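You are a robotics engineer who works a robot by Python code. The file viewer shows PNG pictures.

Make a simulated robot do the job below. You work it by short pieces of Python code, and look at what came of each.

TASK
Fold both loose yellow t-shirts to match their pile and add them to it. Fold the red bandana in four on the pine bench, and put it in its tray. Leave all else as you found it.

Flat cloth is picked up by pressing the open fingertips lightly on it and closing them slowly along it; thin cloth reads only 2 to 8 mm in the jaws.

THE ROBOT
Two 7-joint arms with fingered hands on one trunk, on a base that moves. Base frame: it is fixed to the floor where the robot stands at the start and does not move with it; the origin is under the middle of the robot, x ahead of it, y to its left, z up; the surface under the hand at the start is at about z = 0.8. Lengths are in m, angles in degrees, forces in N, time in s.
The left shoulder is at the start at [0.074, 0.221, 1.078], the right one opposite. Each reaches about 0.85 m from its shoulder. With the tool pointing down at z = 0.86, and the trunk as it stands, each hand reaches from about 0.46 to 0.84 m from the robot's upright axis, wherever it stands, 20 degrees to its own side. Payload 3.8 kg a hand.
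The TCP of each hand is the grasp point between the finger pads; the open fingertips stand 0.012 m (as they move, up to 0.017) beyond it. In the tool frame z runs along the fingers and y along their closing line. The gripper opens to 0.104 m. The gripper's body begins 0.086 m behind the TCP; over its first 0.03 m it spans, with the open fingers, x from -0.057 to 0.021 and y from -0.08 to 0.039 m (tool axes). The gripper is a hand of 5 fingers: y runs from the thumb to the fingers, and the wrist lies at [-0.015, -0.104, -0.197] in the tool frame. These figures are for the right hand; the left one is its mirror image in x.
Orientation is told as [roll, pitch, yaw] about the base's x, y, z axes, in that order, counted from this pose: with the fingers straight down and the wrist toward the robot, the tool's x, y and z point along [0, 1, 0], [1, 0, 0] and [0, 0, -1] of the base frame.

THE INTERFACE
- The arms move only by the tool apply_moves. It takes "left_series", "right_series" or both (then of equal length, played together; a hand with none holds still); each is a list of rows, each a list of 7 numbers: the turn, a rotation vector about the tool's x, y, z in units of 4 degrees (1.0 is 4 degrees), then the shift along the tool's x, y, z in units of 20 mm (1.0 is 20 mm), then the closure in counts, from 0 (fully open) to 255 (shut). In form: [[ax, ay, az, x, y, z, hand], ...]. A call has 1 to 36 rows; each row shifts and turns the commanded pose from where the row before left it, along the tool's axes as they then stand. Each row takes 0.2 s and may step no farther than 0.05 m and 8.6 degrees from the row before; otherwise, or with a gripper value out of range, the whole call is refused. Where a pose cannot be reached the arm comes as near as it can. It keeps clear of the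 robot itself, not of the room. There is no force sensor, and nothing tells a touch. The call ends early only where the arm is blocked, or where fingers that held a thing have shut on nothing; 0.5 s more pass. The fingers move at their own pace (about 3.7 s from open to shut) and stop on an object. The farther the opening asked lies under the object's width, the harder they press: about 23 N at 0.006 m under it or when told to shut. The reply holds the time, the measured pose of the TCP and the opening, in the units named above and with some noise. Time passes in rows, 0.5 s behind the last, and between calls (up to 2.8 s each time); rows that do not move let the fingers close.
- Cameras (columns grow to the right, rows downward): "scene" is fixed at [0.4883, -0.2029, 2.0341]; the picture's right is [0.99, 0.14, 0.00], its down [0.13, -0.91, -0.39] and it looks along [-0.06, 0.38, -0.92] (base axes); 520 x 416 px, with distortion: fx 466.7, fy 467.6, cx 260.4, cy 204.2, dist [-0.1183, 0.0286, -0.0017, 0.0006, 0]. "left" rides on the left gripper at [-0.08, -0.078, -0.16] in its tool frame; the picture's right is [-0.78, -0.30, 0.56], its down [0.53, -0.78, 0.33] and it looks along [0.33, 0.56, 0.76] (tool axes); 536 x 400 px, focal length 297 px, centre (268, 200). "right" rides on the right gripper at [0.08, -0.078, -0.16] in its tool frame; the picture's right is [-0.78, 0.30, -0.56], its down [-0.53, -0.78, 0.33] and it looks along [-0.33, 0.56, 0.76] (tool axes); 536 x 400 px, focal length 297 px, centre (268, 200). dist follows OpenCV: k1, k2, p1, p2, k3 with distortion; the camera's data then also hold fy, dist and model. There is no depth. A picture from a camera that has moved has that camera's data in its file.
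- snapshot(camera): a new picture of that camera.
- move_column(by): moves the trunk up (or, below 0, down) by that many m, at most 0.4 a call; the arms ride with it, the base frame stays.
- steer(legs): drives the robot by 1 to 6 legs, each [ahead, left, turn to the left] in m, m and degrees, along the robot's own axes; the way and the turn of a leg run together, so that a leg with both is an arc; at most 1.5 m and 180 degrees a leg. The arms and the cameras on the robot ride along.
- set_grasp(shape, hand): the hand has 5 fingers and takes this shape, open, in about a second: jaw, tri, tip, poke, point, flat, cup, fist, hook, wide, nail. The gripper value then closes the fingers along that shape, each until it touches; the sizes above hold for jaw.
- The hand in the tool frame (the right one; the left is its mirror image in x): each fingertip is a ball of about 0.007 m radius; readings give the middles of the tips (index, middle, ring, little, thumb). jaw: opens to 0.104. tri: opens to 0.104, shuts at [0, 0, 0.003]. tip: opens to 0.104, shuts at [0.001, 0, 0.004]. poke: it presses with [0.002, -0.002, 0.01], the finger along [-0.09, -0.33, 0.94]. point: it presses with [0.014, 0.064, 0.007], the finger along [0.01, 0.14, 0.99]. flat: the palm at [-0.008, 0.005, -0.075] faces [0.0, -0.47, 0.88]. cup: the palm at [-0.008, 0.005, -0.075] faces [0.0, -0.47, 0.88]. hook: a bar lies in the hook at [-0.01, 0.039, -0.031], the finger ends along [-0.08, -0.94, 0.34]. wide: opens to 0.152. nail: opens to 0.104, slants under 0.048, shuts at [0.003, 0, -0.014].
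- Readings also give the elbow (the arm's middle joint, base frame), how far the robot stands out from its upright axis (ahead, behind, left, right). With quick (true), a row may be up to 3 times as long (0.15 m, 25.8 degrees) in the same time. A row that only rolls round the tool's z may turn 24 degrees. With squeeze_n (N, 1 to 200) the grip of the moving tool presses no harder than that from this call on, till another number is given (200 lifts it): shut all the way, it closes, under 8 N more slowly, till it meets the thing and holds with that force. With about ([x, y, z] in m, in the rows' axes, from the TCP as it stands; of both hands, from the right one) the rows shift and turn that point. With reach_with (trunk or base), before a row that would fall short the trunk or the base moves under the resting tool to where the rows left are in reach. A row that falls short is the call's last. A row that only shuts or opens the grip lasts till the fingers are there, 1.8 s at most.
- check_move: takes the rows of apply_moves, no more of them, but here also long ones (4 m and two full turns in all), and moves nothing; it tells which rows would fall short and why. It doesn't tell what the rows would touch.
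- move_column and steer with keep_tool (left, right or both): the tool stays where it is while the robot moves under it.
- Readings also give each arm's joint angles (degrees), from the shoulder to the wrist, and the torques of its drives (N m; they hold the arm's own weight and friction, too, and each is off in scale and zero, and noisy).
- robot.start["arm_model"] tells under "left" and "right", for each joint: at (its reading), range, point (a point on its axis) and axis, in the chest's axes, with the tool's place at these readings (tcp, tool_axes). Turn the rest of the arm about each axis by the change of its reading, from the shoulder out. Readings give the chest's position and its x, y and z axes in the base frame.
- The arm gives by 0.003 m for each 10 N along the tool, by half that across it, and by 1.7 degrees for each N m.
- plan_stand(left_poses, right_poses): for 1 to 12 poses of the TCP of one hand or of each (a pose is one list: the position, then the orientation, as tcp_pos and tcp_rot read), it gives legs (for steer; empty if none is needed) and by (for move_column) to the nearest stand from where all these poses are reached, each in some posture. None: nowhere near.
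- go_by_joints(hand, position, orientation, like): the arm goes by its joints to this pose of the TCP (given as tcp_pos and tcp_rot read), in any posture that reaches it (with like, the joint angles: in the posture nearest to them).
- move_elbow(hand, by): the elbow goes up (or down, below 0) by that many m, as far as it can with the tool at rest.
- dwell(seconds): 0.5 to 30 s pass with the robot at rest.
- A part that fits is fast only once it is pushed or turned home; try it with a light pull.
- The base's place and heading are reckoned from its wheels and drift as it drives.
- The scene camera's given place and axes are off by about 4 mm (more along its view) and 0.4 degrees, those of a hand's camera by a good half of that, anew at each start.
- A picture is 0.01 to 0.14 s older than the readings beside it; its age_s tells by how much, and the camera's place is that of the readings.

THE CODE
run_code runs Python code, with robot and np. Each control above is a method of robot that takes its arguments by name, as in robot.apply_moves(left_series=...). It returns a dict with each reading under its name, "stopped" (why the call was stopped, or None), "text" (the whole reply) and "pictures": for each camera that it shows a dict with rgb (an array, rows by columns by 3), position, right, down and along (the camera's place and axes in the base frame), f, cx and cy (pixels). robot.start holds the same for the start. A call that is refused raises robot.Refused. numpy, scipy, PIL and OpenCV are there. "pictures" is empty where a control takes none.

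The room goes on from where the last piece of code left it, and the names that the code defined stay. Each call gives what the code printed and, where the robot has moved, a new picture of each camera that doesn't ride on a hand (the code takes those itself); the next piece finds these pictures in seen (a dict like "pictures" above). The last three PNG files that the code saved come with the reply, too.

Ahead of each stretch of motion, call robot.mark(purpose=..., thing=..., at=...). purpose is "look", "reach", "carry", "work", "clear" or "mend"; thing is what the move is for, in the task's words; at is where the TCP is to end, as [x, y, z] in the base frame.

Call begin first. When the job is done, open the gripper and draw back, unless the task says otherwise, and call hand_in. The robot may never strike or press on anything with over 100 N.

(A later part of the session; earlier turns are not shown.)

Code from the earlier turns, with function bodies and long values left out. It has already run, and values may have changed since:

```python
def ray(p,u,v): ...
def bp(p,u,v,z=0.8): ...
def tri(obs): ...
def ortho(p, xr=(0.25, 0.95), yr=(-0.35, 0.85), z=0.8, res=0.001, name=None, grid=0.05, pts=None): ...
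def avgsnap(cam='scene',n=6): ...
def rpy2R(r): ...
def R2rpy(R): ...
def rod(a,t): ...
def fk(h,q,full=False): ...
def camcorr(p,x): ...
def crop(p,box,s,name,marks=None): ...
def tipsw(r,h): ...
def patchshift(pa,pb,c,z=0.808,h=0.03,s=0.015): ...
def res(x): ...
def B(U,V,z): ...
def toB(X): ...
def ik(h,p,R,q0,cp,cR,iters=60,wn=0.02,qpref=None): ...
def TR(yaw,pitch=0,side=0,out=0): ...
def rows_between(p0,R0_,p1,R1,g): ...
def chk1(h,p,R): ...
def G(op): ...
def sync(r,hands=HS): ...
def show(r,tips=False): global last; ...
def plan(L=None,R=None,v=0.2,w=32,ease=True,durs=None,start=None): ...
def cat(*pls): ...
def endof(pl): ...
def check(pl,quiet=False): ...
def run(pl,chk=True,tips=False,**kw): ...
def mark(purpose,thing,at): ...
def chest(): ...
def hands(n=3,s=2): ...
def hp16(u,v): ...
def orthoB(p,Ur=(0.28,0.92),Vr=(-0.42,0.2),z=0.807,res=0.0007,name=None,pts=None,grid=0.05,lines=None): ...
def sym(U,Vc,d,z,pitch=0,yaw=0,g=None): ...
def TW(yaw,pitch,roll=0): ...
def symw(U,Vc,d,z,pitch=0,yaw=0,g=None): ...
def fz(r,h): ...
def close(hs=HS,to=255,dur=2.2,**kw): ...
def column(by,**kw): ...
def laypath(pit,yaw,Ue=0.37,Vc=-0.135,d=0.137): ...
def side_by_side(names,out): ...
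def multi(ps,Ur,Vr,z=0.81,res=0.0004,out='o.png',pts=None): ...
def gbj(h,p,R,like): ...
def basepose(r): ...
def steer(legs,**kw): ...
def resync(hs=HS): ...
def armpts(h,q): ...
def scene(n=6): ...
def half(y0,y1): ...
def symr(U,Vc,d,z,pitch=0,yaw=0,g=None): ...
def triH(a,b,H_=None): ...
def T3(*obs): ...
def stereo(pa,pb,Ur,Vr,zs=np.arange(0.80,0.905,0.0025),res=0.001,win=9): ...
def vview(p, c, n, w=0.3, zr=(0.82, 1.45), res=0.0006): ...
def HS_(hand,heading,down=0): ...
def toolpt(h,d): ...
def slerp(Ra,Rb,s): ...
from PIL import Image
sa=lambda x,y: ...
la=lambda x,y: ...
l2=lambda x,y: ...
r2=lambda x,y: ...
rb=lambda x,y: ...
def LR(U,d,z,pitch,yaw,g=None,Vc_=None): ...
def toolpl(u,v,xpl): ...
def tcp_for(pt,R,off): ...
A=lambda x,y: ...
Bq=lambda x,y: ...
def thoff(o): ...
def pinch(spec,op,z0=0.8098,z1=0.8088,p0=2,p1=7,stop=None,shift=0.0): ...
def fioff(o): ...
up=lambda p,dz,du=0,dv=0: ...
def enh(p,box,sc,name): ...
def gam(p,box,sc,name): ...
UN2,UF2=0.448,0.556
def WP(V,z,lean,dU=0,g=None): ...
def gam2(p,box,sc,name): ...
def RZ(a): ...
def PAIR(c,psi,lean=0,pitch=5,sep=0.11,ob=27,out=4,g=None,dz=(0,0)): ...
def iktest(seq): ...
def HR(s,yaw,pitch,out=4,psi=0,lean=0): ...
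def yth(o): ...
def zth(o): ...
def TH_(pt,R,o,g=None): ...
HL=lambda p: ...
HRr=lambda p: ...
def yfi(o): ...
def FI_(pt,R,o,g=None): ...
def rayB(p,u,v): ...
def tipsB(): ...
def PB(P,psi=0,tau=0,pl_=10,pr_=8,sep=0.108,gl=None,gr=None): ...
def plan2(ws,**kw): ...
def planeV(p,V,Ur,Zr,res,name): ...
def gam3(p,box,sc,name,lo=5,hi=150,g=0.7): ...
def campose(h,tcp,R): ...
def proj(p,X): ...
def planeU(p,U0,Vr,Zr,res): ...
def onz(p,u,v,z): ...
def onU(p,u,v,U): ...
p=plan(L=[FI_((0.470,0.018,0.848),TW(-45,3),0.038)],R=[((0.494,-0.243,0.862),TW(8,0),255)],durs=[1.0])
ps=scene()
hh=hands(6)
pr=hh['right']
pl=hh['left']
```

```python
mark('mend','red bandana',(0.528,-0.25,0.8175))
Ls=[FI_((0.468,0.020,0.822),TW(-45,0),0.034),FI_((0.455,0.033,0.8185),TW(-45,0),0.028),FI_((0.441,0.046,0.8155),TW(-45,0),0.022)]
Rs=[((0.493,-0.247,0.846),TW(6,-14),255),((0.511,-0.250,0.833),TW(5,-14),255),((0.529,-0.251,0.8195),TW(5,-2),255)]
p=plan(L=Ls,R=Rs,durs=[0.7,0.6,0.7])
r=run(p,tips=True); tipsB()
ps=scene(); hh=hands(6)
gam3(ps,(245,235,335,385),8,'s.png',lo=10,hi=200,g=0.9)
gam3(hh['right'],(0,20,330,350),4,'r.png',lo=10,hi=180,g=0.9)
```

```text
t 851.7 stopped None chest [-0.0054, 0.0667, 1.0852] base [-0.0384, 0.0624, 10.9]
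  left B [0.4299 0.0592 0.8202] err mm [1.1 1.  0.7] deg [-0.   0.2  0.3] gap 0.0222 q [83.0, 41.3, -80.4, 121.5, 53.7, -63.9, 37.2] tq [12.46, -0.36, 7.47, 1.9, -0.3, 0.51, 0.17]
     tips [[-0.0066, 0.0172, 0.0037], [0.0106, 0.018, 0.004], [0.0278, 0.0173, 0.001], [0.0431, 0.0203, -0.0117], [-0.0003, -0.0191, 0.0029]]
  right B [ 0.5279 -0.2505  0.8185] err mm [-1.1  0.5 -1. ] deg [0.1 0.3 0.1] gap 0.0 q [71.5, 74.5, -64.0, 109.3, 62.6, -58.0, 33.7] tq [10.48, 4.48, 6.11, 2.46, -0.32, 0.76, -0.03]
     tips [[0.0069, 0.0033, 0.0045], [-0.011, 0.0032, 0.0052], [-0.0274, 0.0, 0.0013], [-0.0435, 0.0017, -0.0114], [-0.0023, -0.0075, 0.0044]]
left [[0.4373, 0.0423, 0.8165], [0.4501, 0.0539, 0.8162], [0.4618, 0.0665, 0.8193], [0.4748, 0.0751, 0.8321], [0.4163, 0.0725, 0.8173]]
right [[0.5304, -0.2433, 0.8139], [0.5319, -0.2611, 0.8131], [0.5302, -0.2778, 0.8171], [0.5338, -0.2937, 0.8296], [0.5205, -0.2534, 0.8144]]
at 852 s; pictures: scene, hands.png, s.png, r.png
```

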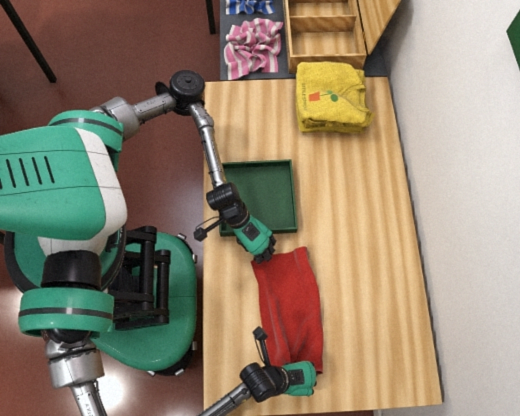

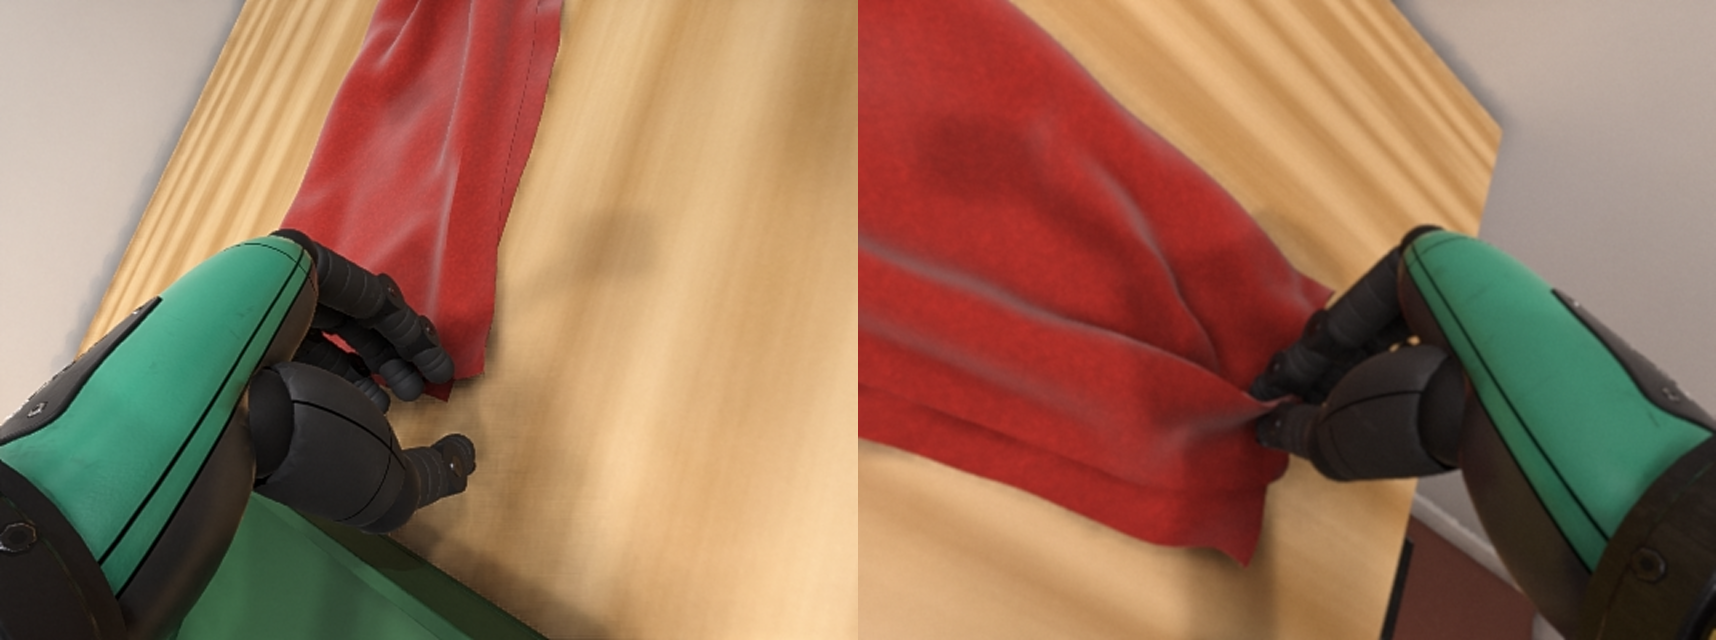

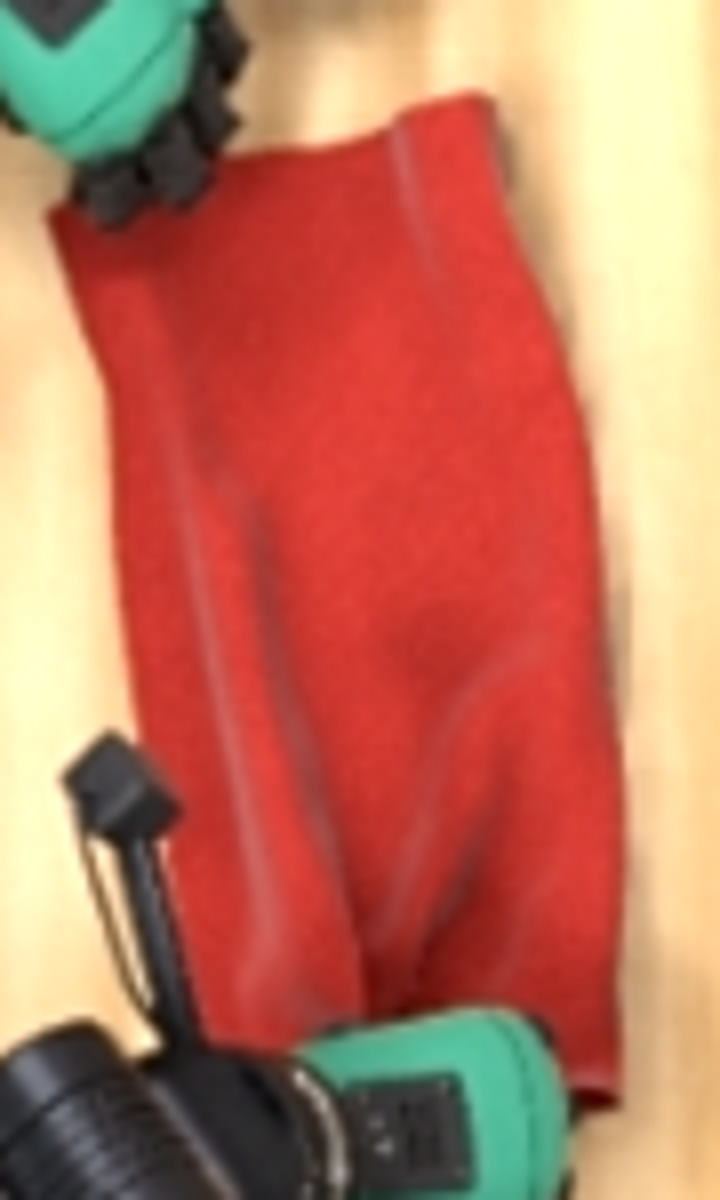

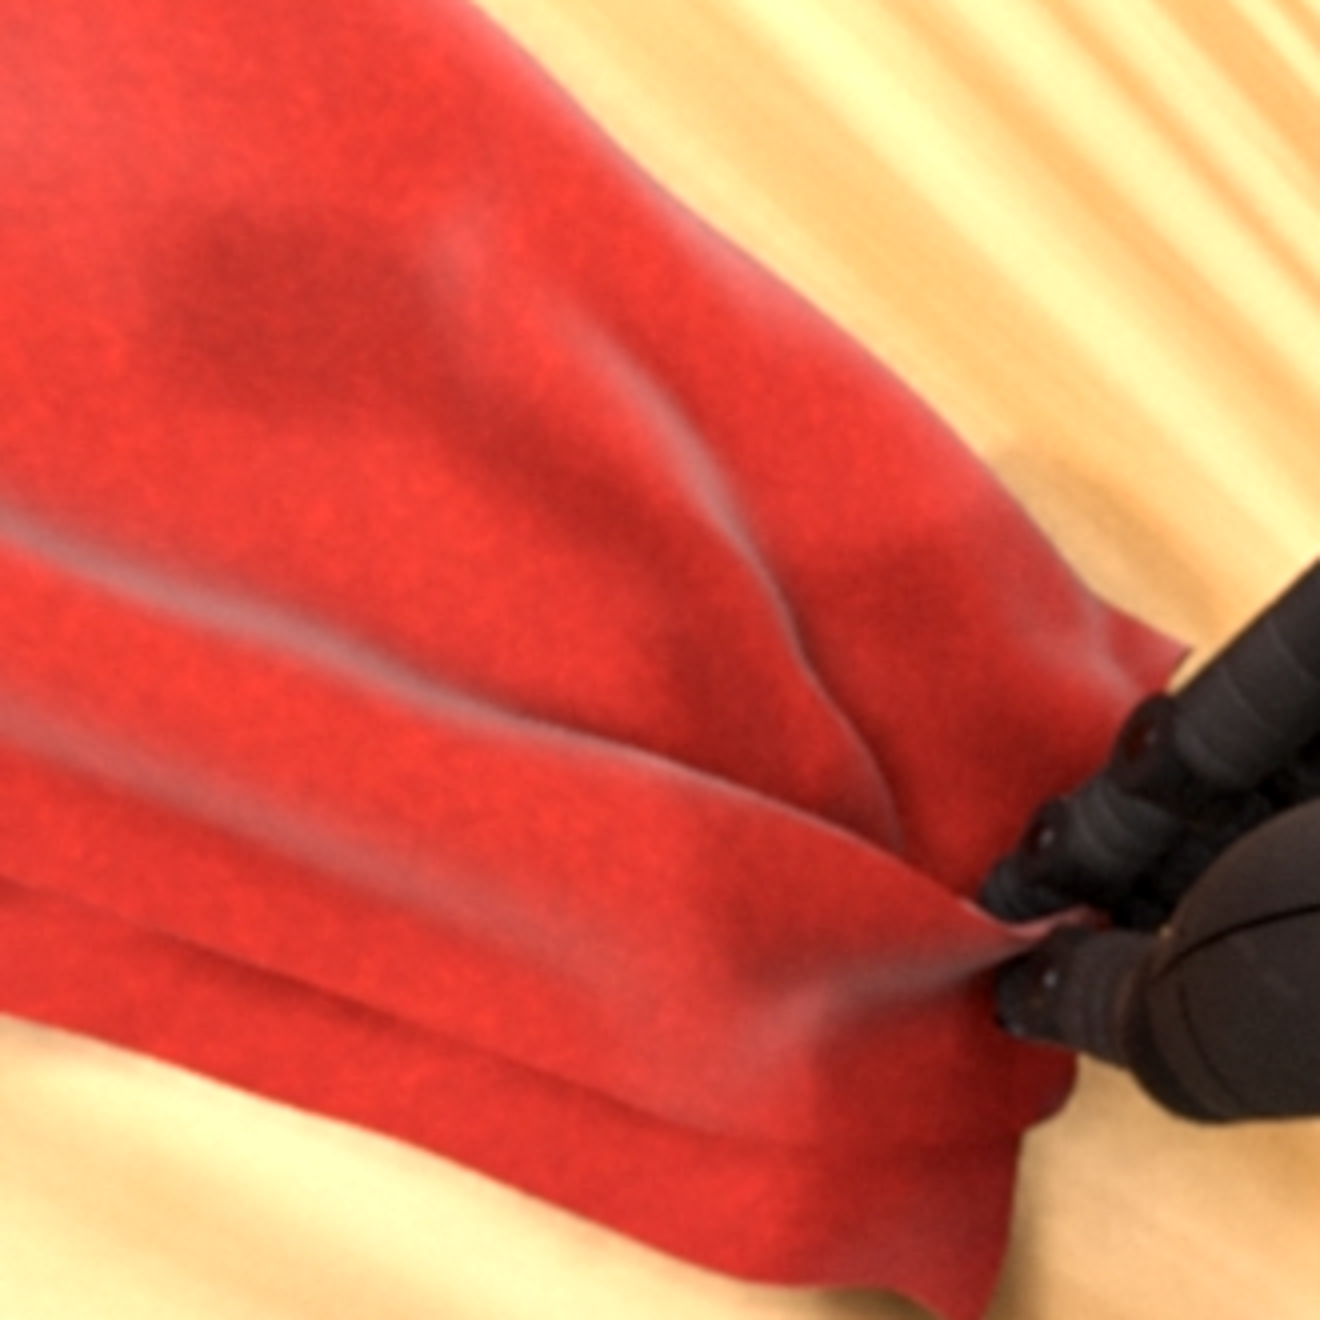

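```python
multi([hh['left'],hh['right']],(0.39,0.65),(-0.30,0.10),z=0.807,res=0.00045,out='o9.png')
gam3(hh['left'],(220,120,350,290),8,'l.png',lo=10,hi=180,g=0.9)
multi([ps],(0.39,0.65),(-0.30,0.10),z=0.807,res=0.0004,out='o10.png')
```

```text
at 852 s; pictures: o9.png, l.png, o10.png
```

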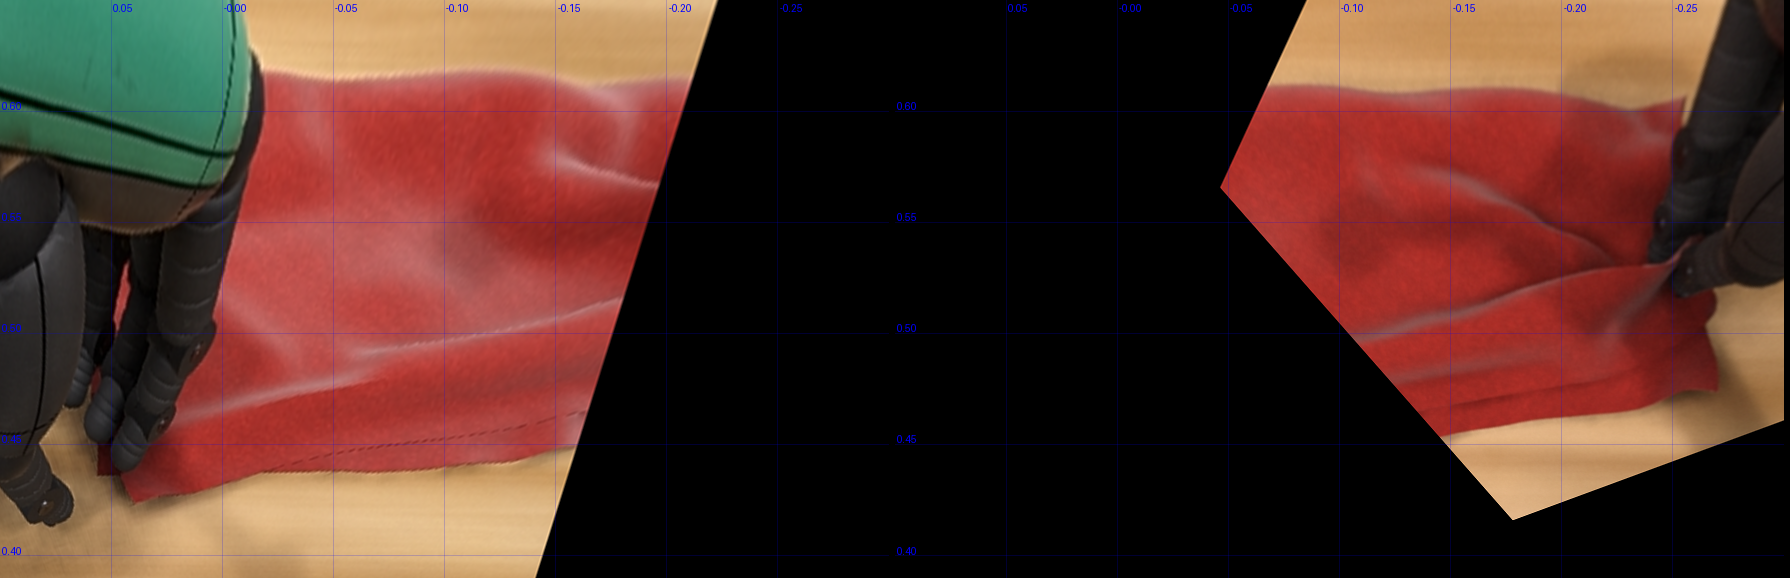

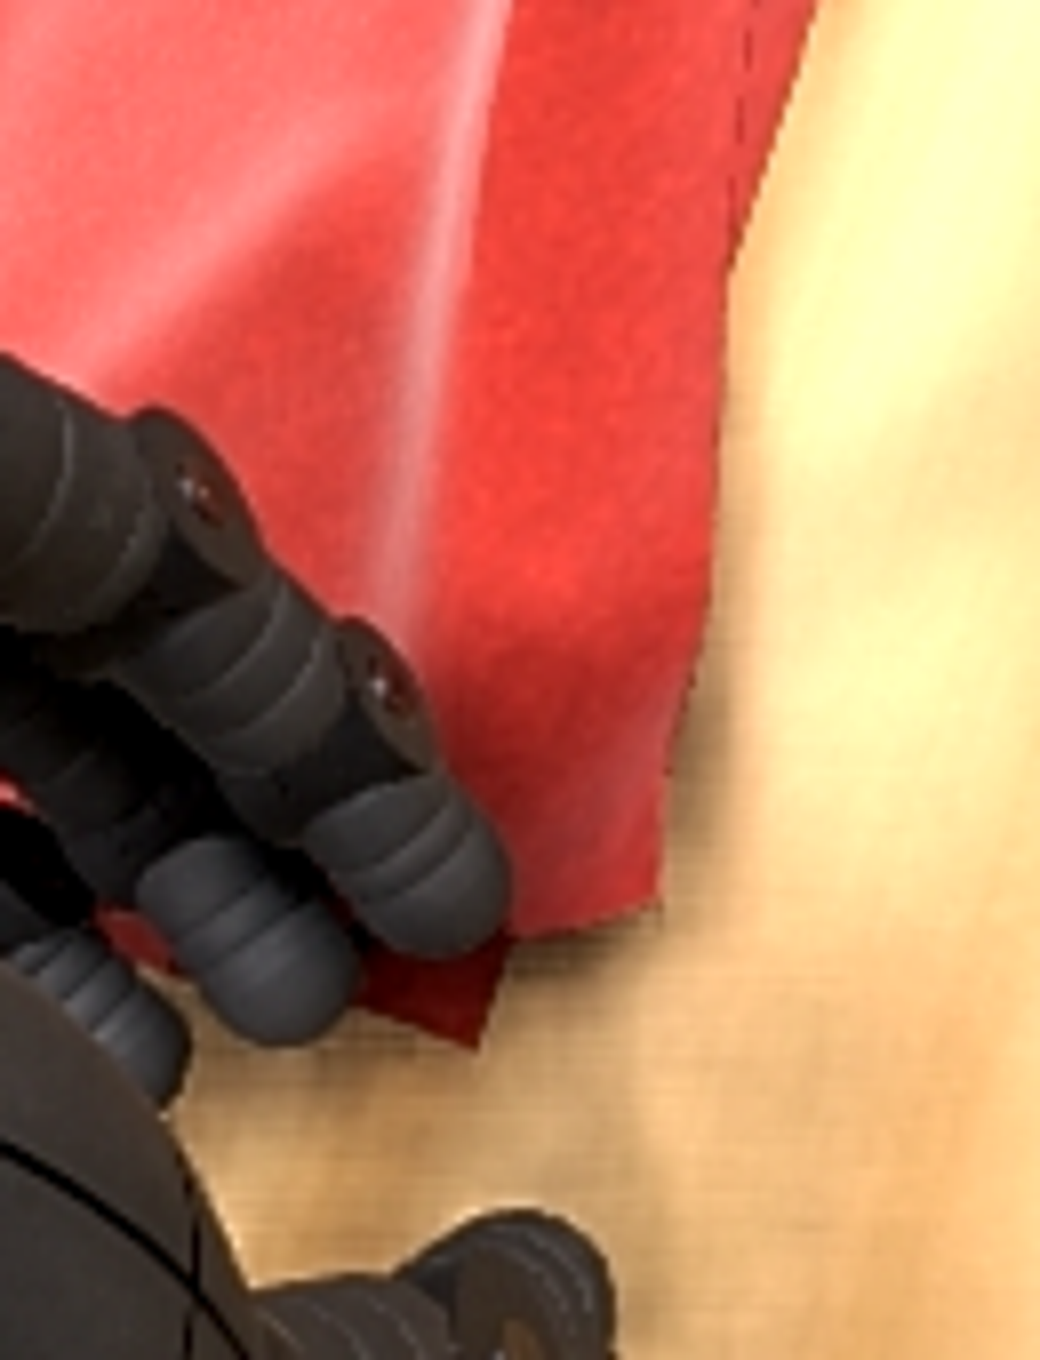

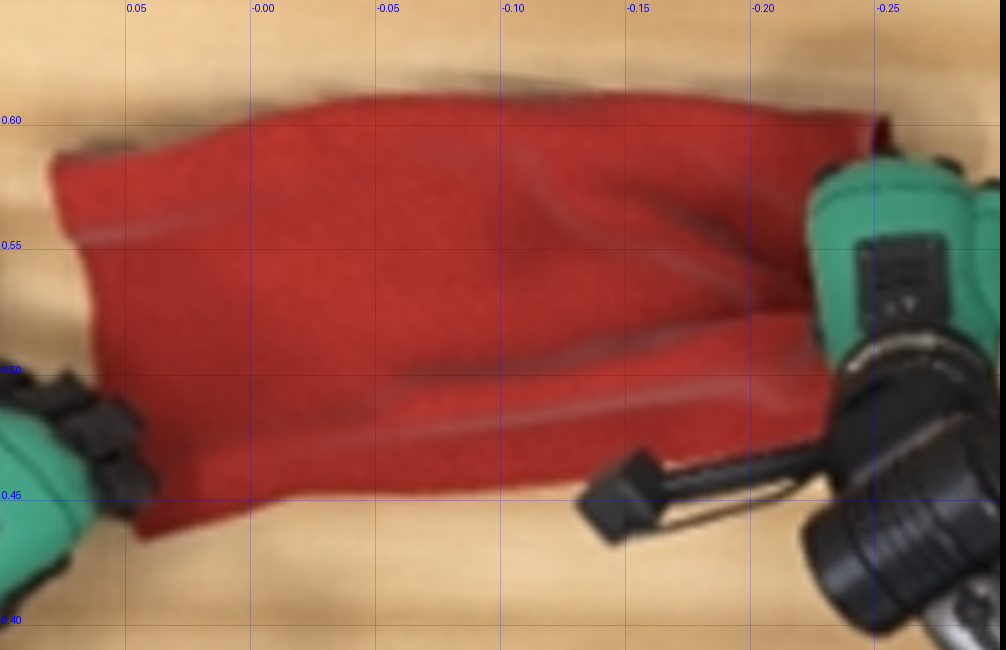

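```python
mark('mend','red bandana',(0.528,-0.25,0.813))
Rr=TW(5,2)
f0=(0.533,-0.2495,0.8095)
Rs=[((0.528,-0.250,0.8145),TW(5,3),255),FI_(f0,TW(5,3),0.012),FI_(f0,TW(5,2.5),0.022),FI_(f0,Rr,0.030)]
Ls=[(None,None,None),FI_((0.441,0.046,0.825),TW(-45,0),0.024),FI_((0.445,0.040,0.845),TW(-48,0),0.03),FI_((0.452,0.030,0.865),TW(-52,1),0.036)]
p=plan(L=Ls,R=Rs,durs=[0.4,0.5,0.5,0.45],ease=False)
r=run(p,tips=True); tipsB()
hh=hands(6)
gam3(hh['right'],(0,20,330,350),4,'r.png',lo=10,hi=180,g=0.9)
multi([hh['left'],hh['right']],(0.39,0.65),(-0.30,0.10),z=0.807,res=0.00045,out='o11.png')
```

```text
t 854.2 stopped None chest [-0.0057, 0.0669, 1.0853] base [-0.0384, 0.0624, 10.9]
  left B [0.4367 0.0512 0.8688] err mm [0.6 0.9 0.2] deg [0.1 0.2 0.4] gap 0.0345 q [88.3, 40.5, -77.1, 119.3, 65.2, -64.0, 27.3] tq [12.48, -0.39, 7.4, 1.18, -0.22, 0.73, 0.16]
     tips [[-0.0065, 0.0246, 0.0039], [0.0106, 0.0252, 0.0035], [0.028, 0.025, -0.0005], [0.0436, 0.0274, -0.0115], [0.0007, -0.0256, 0.0024]]
  right B [ 0.5107 -0.2514  0.8132] err mm [-0.2  0.1  0.5] deg [-0.1 -0.1  0.2] gap 0.0315 q [68.0, 80.1, -64.4, 115.7, 57.4, -51.8, 39.1] tq [8.2, 4.61, 4.66, 1.82, -0.38, 0.64, 0.0]
     tips [[0.006, 0.0198, 0.0042], [-0.0106, 0.0206, 0.0044], [-0.0269, 0.0189, 0.0], [-0.0437, 0.022, -0.012], [0.0, -0.0267, 0.0031]]
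left [[0.4467, 0.0277, 0.8653], [0.4606, 0.0376, 0.8657], [0.4742, 0.0485, 0.8698], [0.4878, 0.0562, 0.8809], [0.4217, 0.0718, 0.866]]
right [[0.53, -0.2437, 0.8097], [0.5322, -0.2602, 0.8096], [0.5317, -0.2766, 0.8139], [0.5358, -0.2931, 0.8261], [0.4842, -0.2536, 0.8091]]
at 855 s; pictures: scene, hands.png, r.png, o11.png
```

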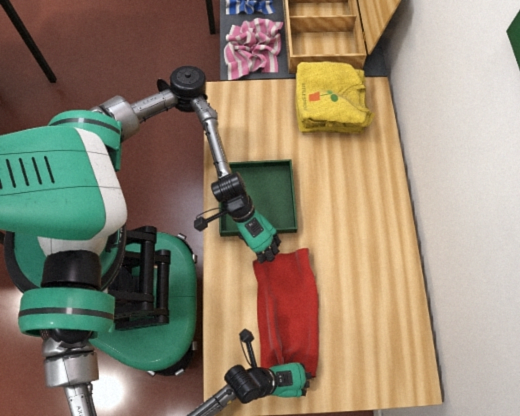

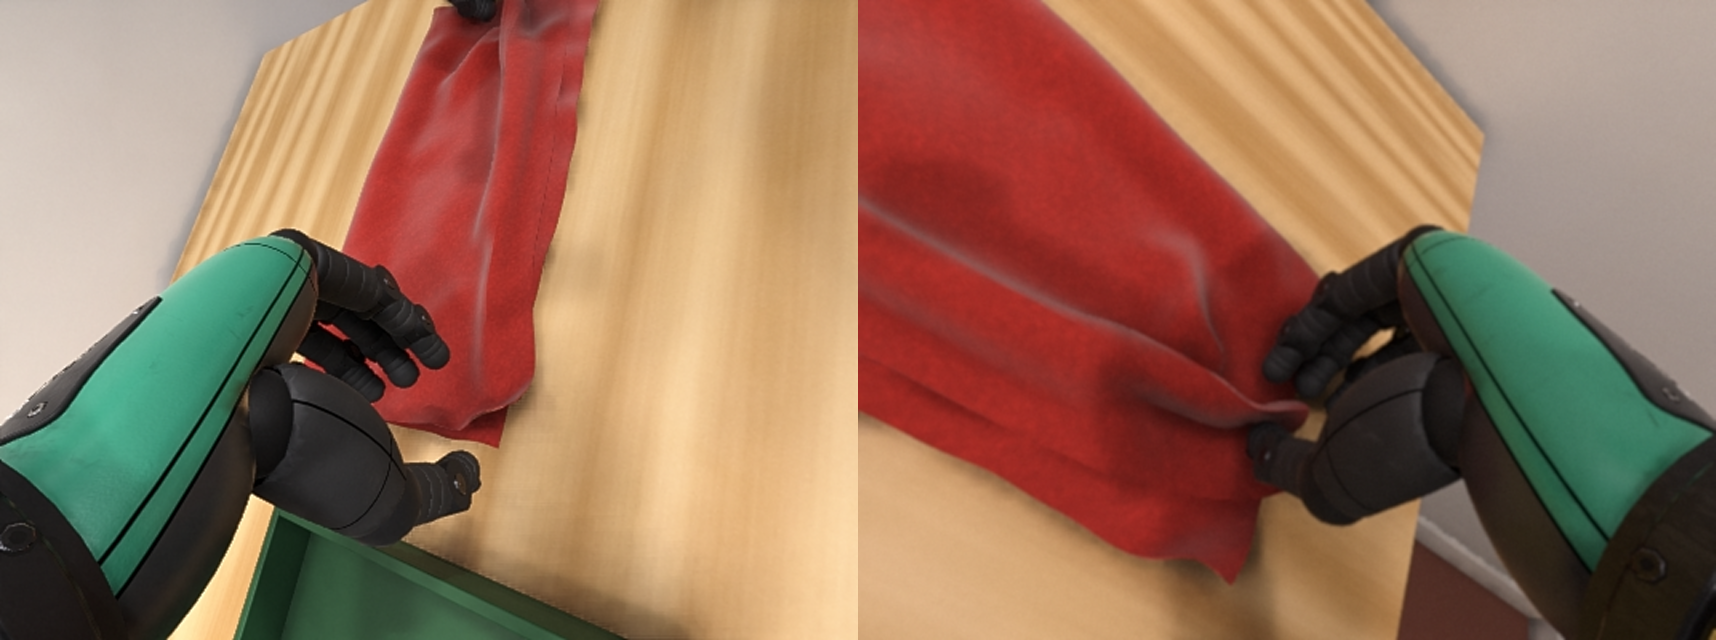

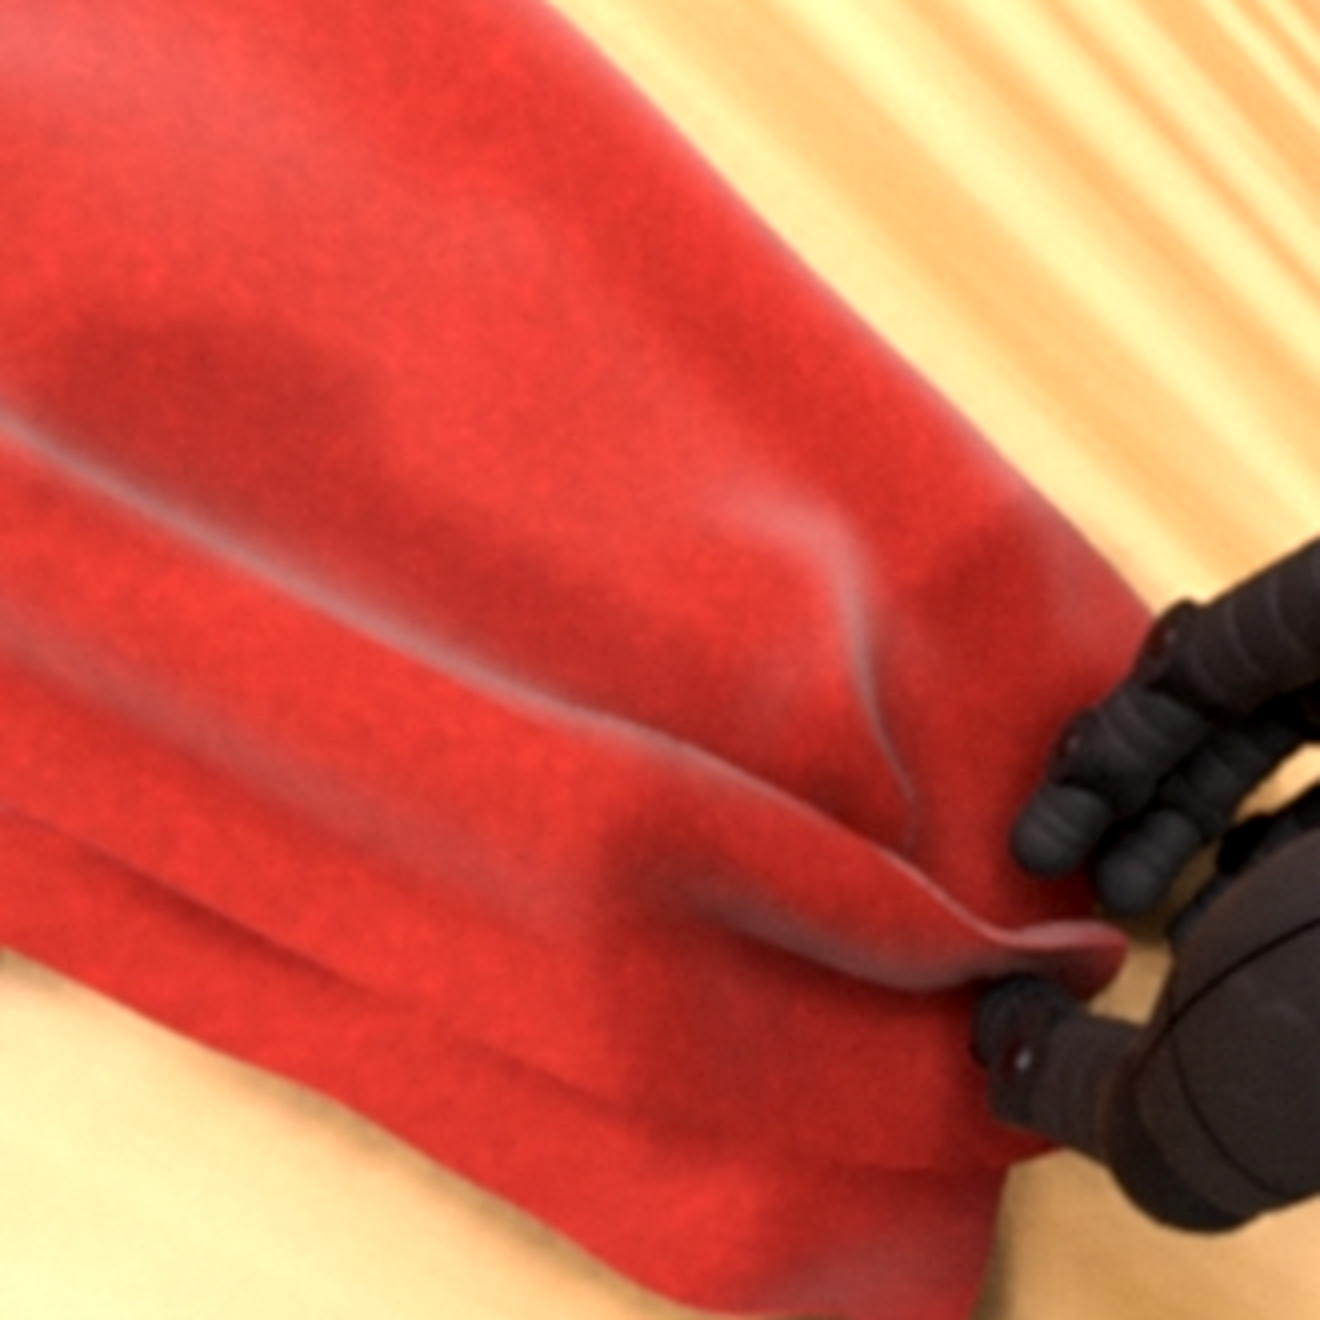

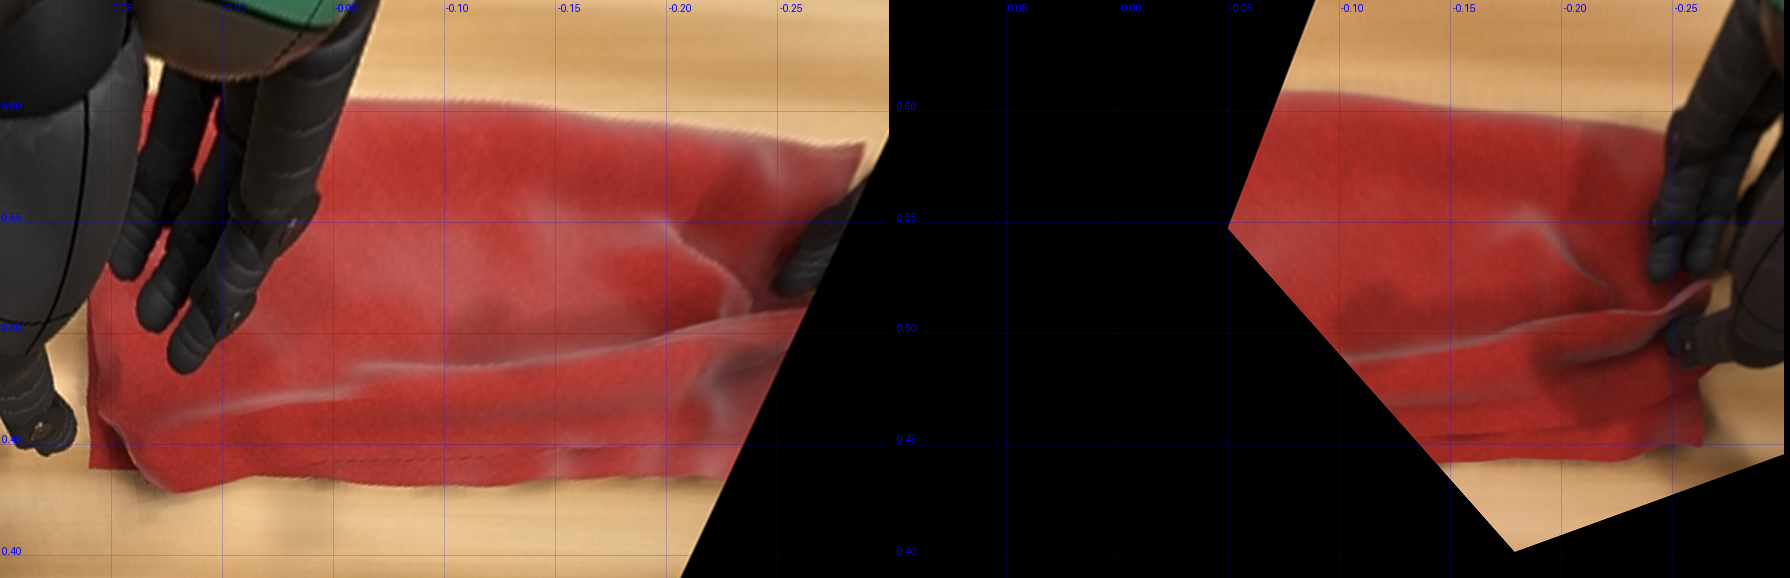

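```python
mark('mend','red bandana',(0.535,-0.249,0.812))
t0=(0.487,-0.2535,0.8085)
Rs=[TH_(t0,TW(5,0.5),0.034),TH_(t0,TW(7,0.3),0.048),TH_(t0,TW(8,0.2),0.062),TH_(t0,TW(9,0.2),0.074)]
for w in Rs: print(np.round(w[0],4))
p=plan(R=Rs,durs=[0.4,0.55,0.55,0.5],ease=False)
r=run(p,tips=True); tipsB()
ps=scene(); hh=hands(6)
gam3(hh['right'],(0,20,330,380),4,'r.png',lo=10,hi=180,g=0.9)
multi([hh['left'],hh['right']],(0.39,0.65),(-0.30,0.10),z=0.807,res=0.00045,out='o12.png')
```

```text
[ 0.5115 -0.2514  0.8117]
[ 0.5197 -0.2495  0.8117]
[ 0.5266 -0.2479  0.8116]
[ 0.5321 -0.2464  0.8117]
t 857.3 stopped None chest [-0.0056, 0.0668, 1.0853] base [-0.0384, 0.0624, 10.9]
  left B [0.4367 0.0513 0.8692] err mm [0.5 1.  0.6] deg [0.2 0.1 0.4] gap 0.0345 q [88.4, 40.5, -77.1, 119.3, 65.3, -64.1, 27.3] tq [12.57, 0.18, 7.76, 1.4, -0.28, 0.64, 0.18]
     tips [[-0.0065, 0.0246, 0.0039], [0.0106, 0.0252, 0.0035], [0.028, 0.025, -0.0005], [0.0436, 0.0274, -0.0115], [0.0007, -0.0256, 0.0024]]
  right B [ 0.532  -0.246   0.8119] err mm [-0.1  0.4  0.2] deg [0.1 0.2 0.1] gap 0.0788 q [69.6, 74.7, -63.7, 108.9, 62.9, -53.5, 29.7] tq [10.65, 3.69, 5.83, 1.98, -0.32, 0.61, -0.05]
     tips [[0.0057, 0.0443, 0.0045], [-0.0107, 0.048, 0.0046], [-0.0283, 0.043, 0.0011], [-0.0425, 0.0445, -0.0127], [0.0005, -0.0467, 0.0026]]
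left [[0.4466, 0.0278, 0.8656], [0.4605, 0.0378, 0.8661], [0.4741, 0.0486, 0.8701], [0.4878, 0.0563, 0.8812], [0.4216, 0.072, 0.8664]]
right [[0.5749, -0.2334, 0.8075], [0.5811, -0.249, 0.8073], [0.5789, -0.2672, 0.8108], [0.5826, -0.2811, 0.8245], [0.4858, -0.2527, 0.8092]]
at 858 s; pictures: scene, hands.png, r.png, o12.png
```

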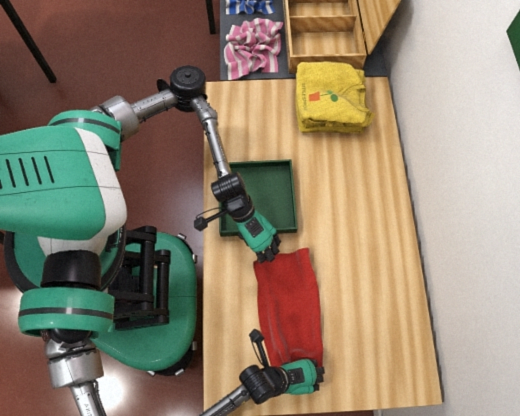

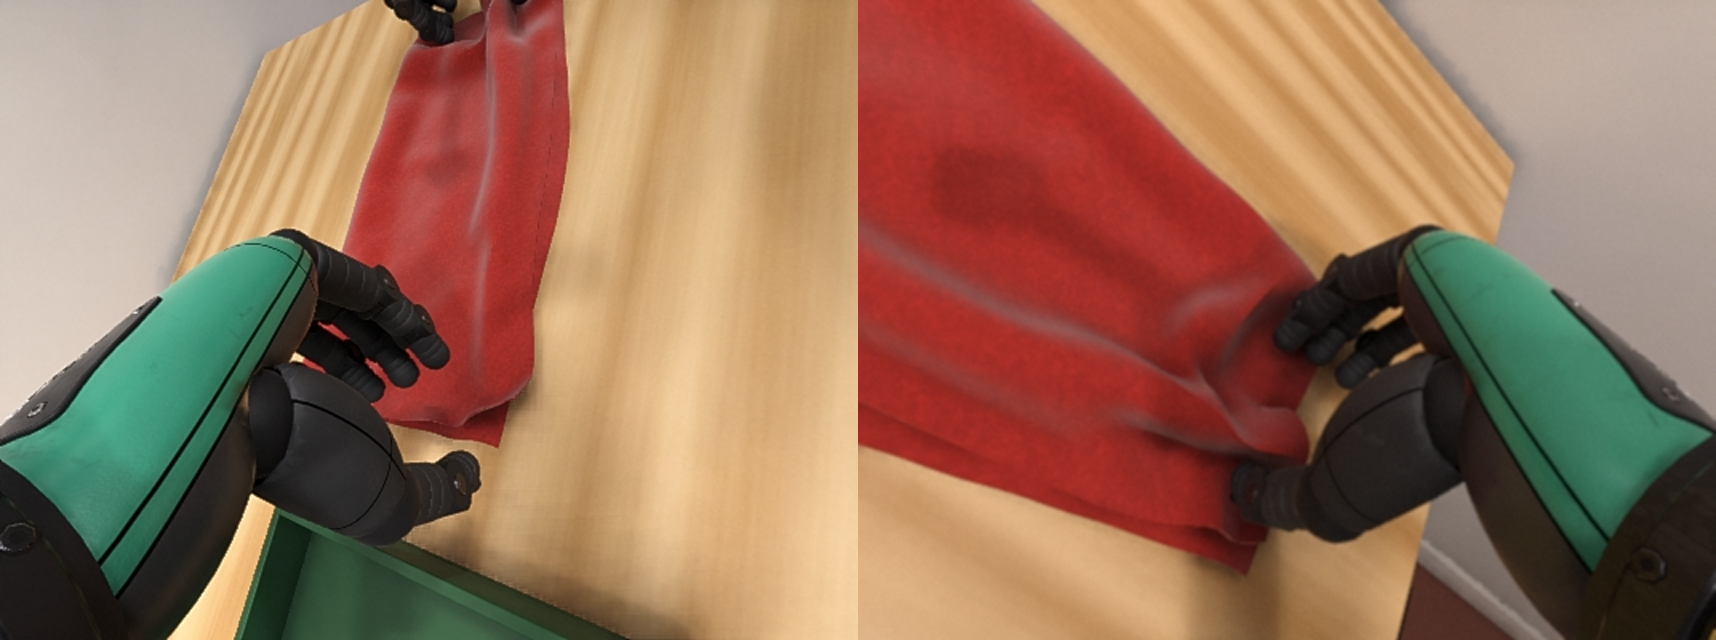

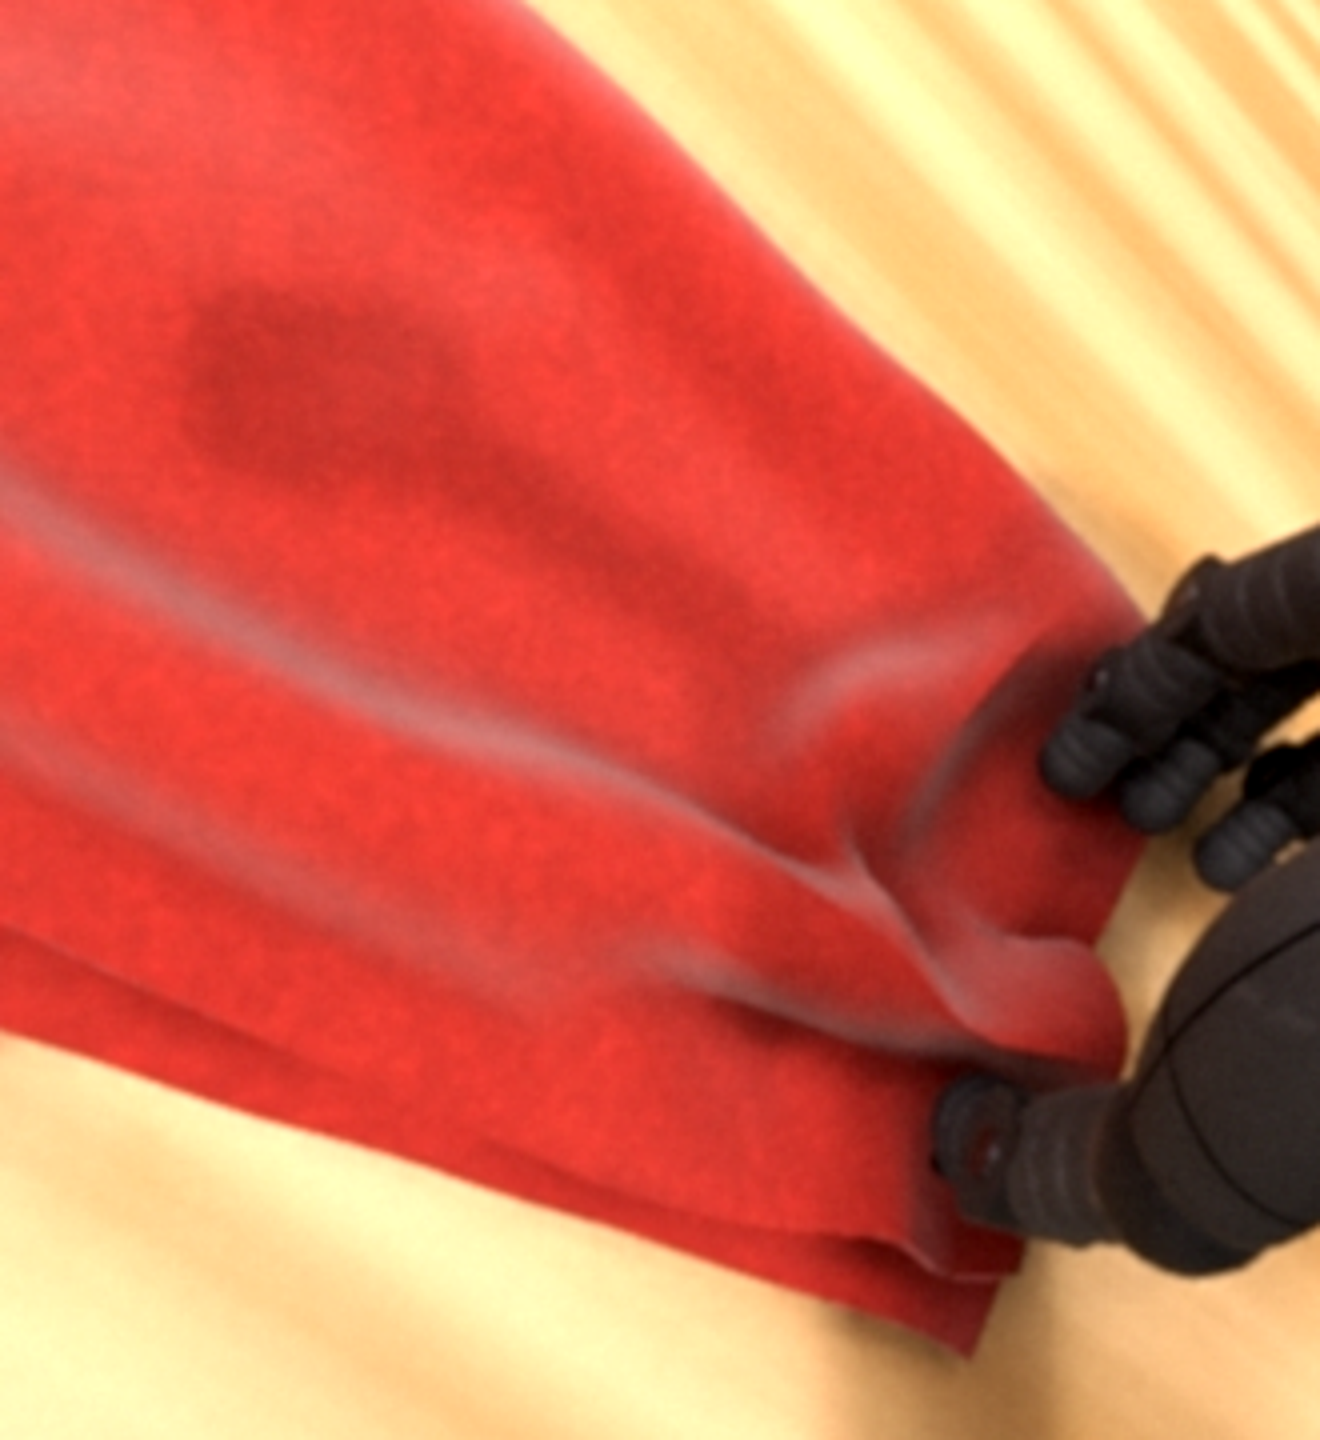

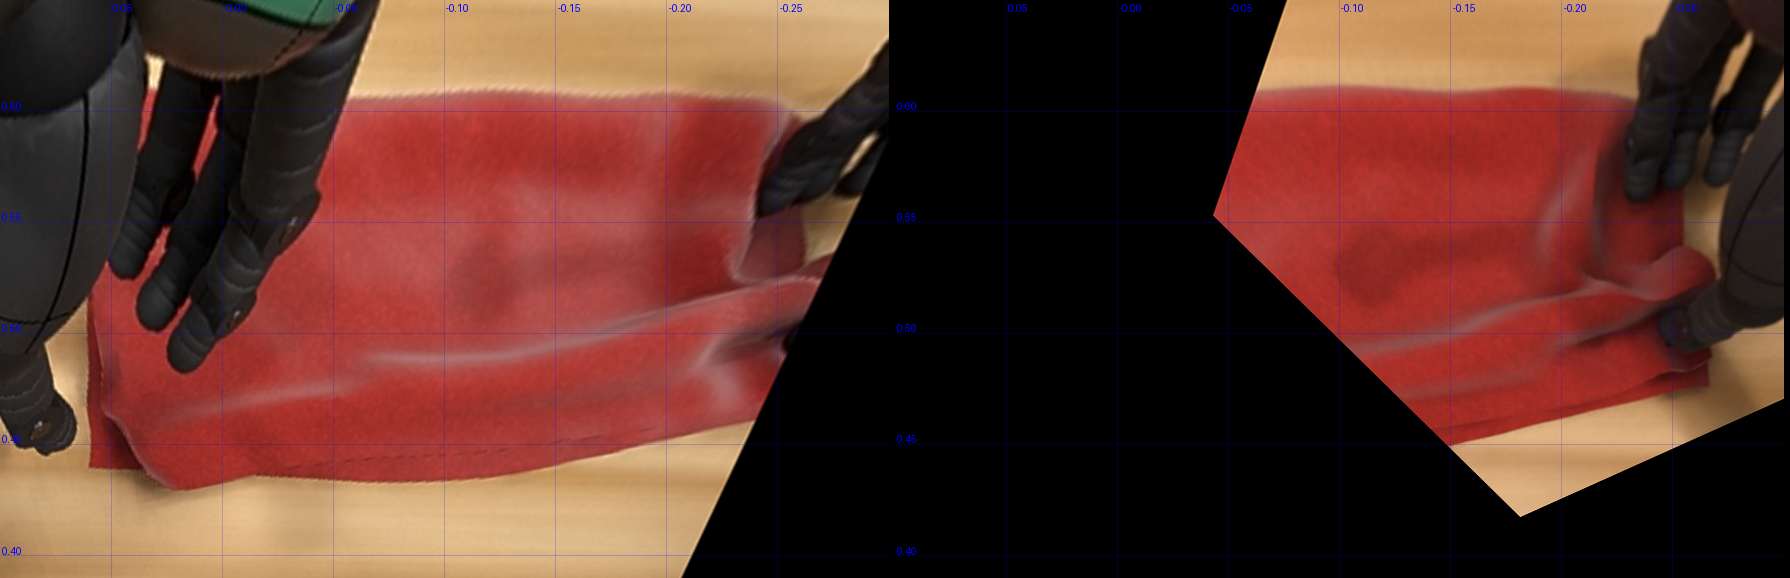

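```python
print(UN2,UF2)
for yl,yr,un,uf in [(-87,90,0.458,0.566),(-85,95,0.458,0.566),(-90,87,0.458,0.566)]:
    p=plan(L=[((0.445,-0.01,0.875),TW(-68,1.5),G(0.04)),((un,-0.103,0.86),TW(yl,1.5),G(0.042)),((un,-0.103,0.812),TW(yl,1.5),G(0.042))],
           R=[((0.54,-0.235,0.865),TW(25,1.5),G(0.07)),((uf,-0.094,0.865),TW(yr,1.5),G(0.042)),((uf,-0.094,0.812),TW(yr,1.5),G(0.042))],v=0.12)
    check(p)
```

```text
0.448 0.556
check 18 rows: every row is in reach
check 19 rows: every row is in reach
check 18 rows: every row is in reach
at 858 s; pictures: scene
```

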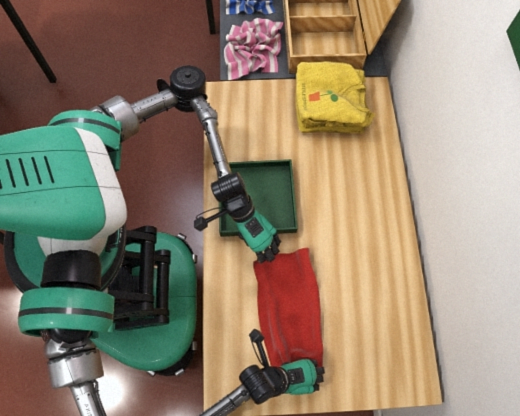

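```python
mark('reach','red bandana',(0.458,-0.103,0.862))
p=plan(L=[(None,None,None),((0.445,-0.01,0.872),TW(-68,1.5),G(0.04)),((0.458,-0.103,0.862),TW(-87,1.5),G(0.042))],
       R=[((0.532,-0.246,0.835),TW(9,1),G(0.072)),((0.548,-0.215,0.868),TW(42,1.5),G(0.06)),((0.566,-0.094,0.865),TW(90,1.5),G(0.042))],v=0.12,durs=[0.4,None,None])
r=run(p,tips=True); tipsB()
ps=scene(); hh=hands(6)
multi([ps],(0.39,0.65),(-0.30,0.10),z=0.807,res=0.0004,out='o13.png')
multi([hh['left'],hh['right']],(0.39,0.65),(-0.30,0.10),z=0.807,res=0.00045,out='o14.png')
```

```text
t 862.3 stopped None chest [-0.0054, 0.0667, 1.0863] base [-0.0384, 0.0624, 10.9]
  left B [ 0.4573 -0.1016  0.8626] err mm [-0.7  1.4  0.6] deg [ 0.3 -0.1  0.3] gap 0.0414 q [89.1, 8.9, -76.5, 82.2, 86.5, -62.5, -18.7] tq [15.37, -1.19, 7.67, 2.37, 0.14, 0.78, 0.21]
     tips [[-0.0062, 0.0281, 0.0041], [0.0111, 0.0274, 0.0038], [0.0286, 0.0277, -0.0002], [0.0424, 0.0296, -0.0123], [0.0002, -0.0288, 0.0028]]
  right B [ 0.5654 -0.0935  0.8647] err mm [-0.6  0.5 -0.3] deg [-0.2 -0.   0.1] gap 0.0431 q [83.9, 40.3, -61.9, 72.0, 105.7, -81.7, -62.9] tq [15.73, 1.18, 5.31, 3.83, 0.68, 0.5, 0.05]
     tips [[0.0059, 0.0298, 0.0041], [-0.0106, 0.0282, 0.004], [-0.0272, 0.0295, 0.0004], [-0.0432, 0.031, -0.0125], [-0.0005, -0.0288, 0.0028]]
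left [[0.4524, -0.13, 0.8591], [0.4697, -0.1285, 0.8594], [0.4872, -0.1278, 0.8633], [0.5011, -0.1288, 0.8754], [0.4561, -0.0728, 0.8592]]
right [[0.5595, -0.0636, 0.8615], [0.576, -0.0652, 0.8615], [0.5926, -0.064, 0.8652], [0.6086, -0.0629, 0.8781], [0.5659, -0.1222, 0.861]]
at 862 s; pictures: scene, hands.png, o13.png, o14.png
```

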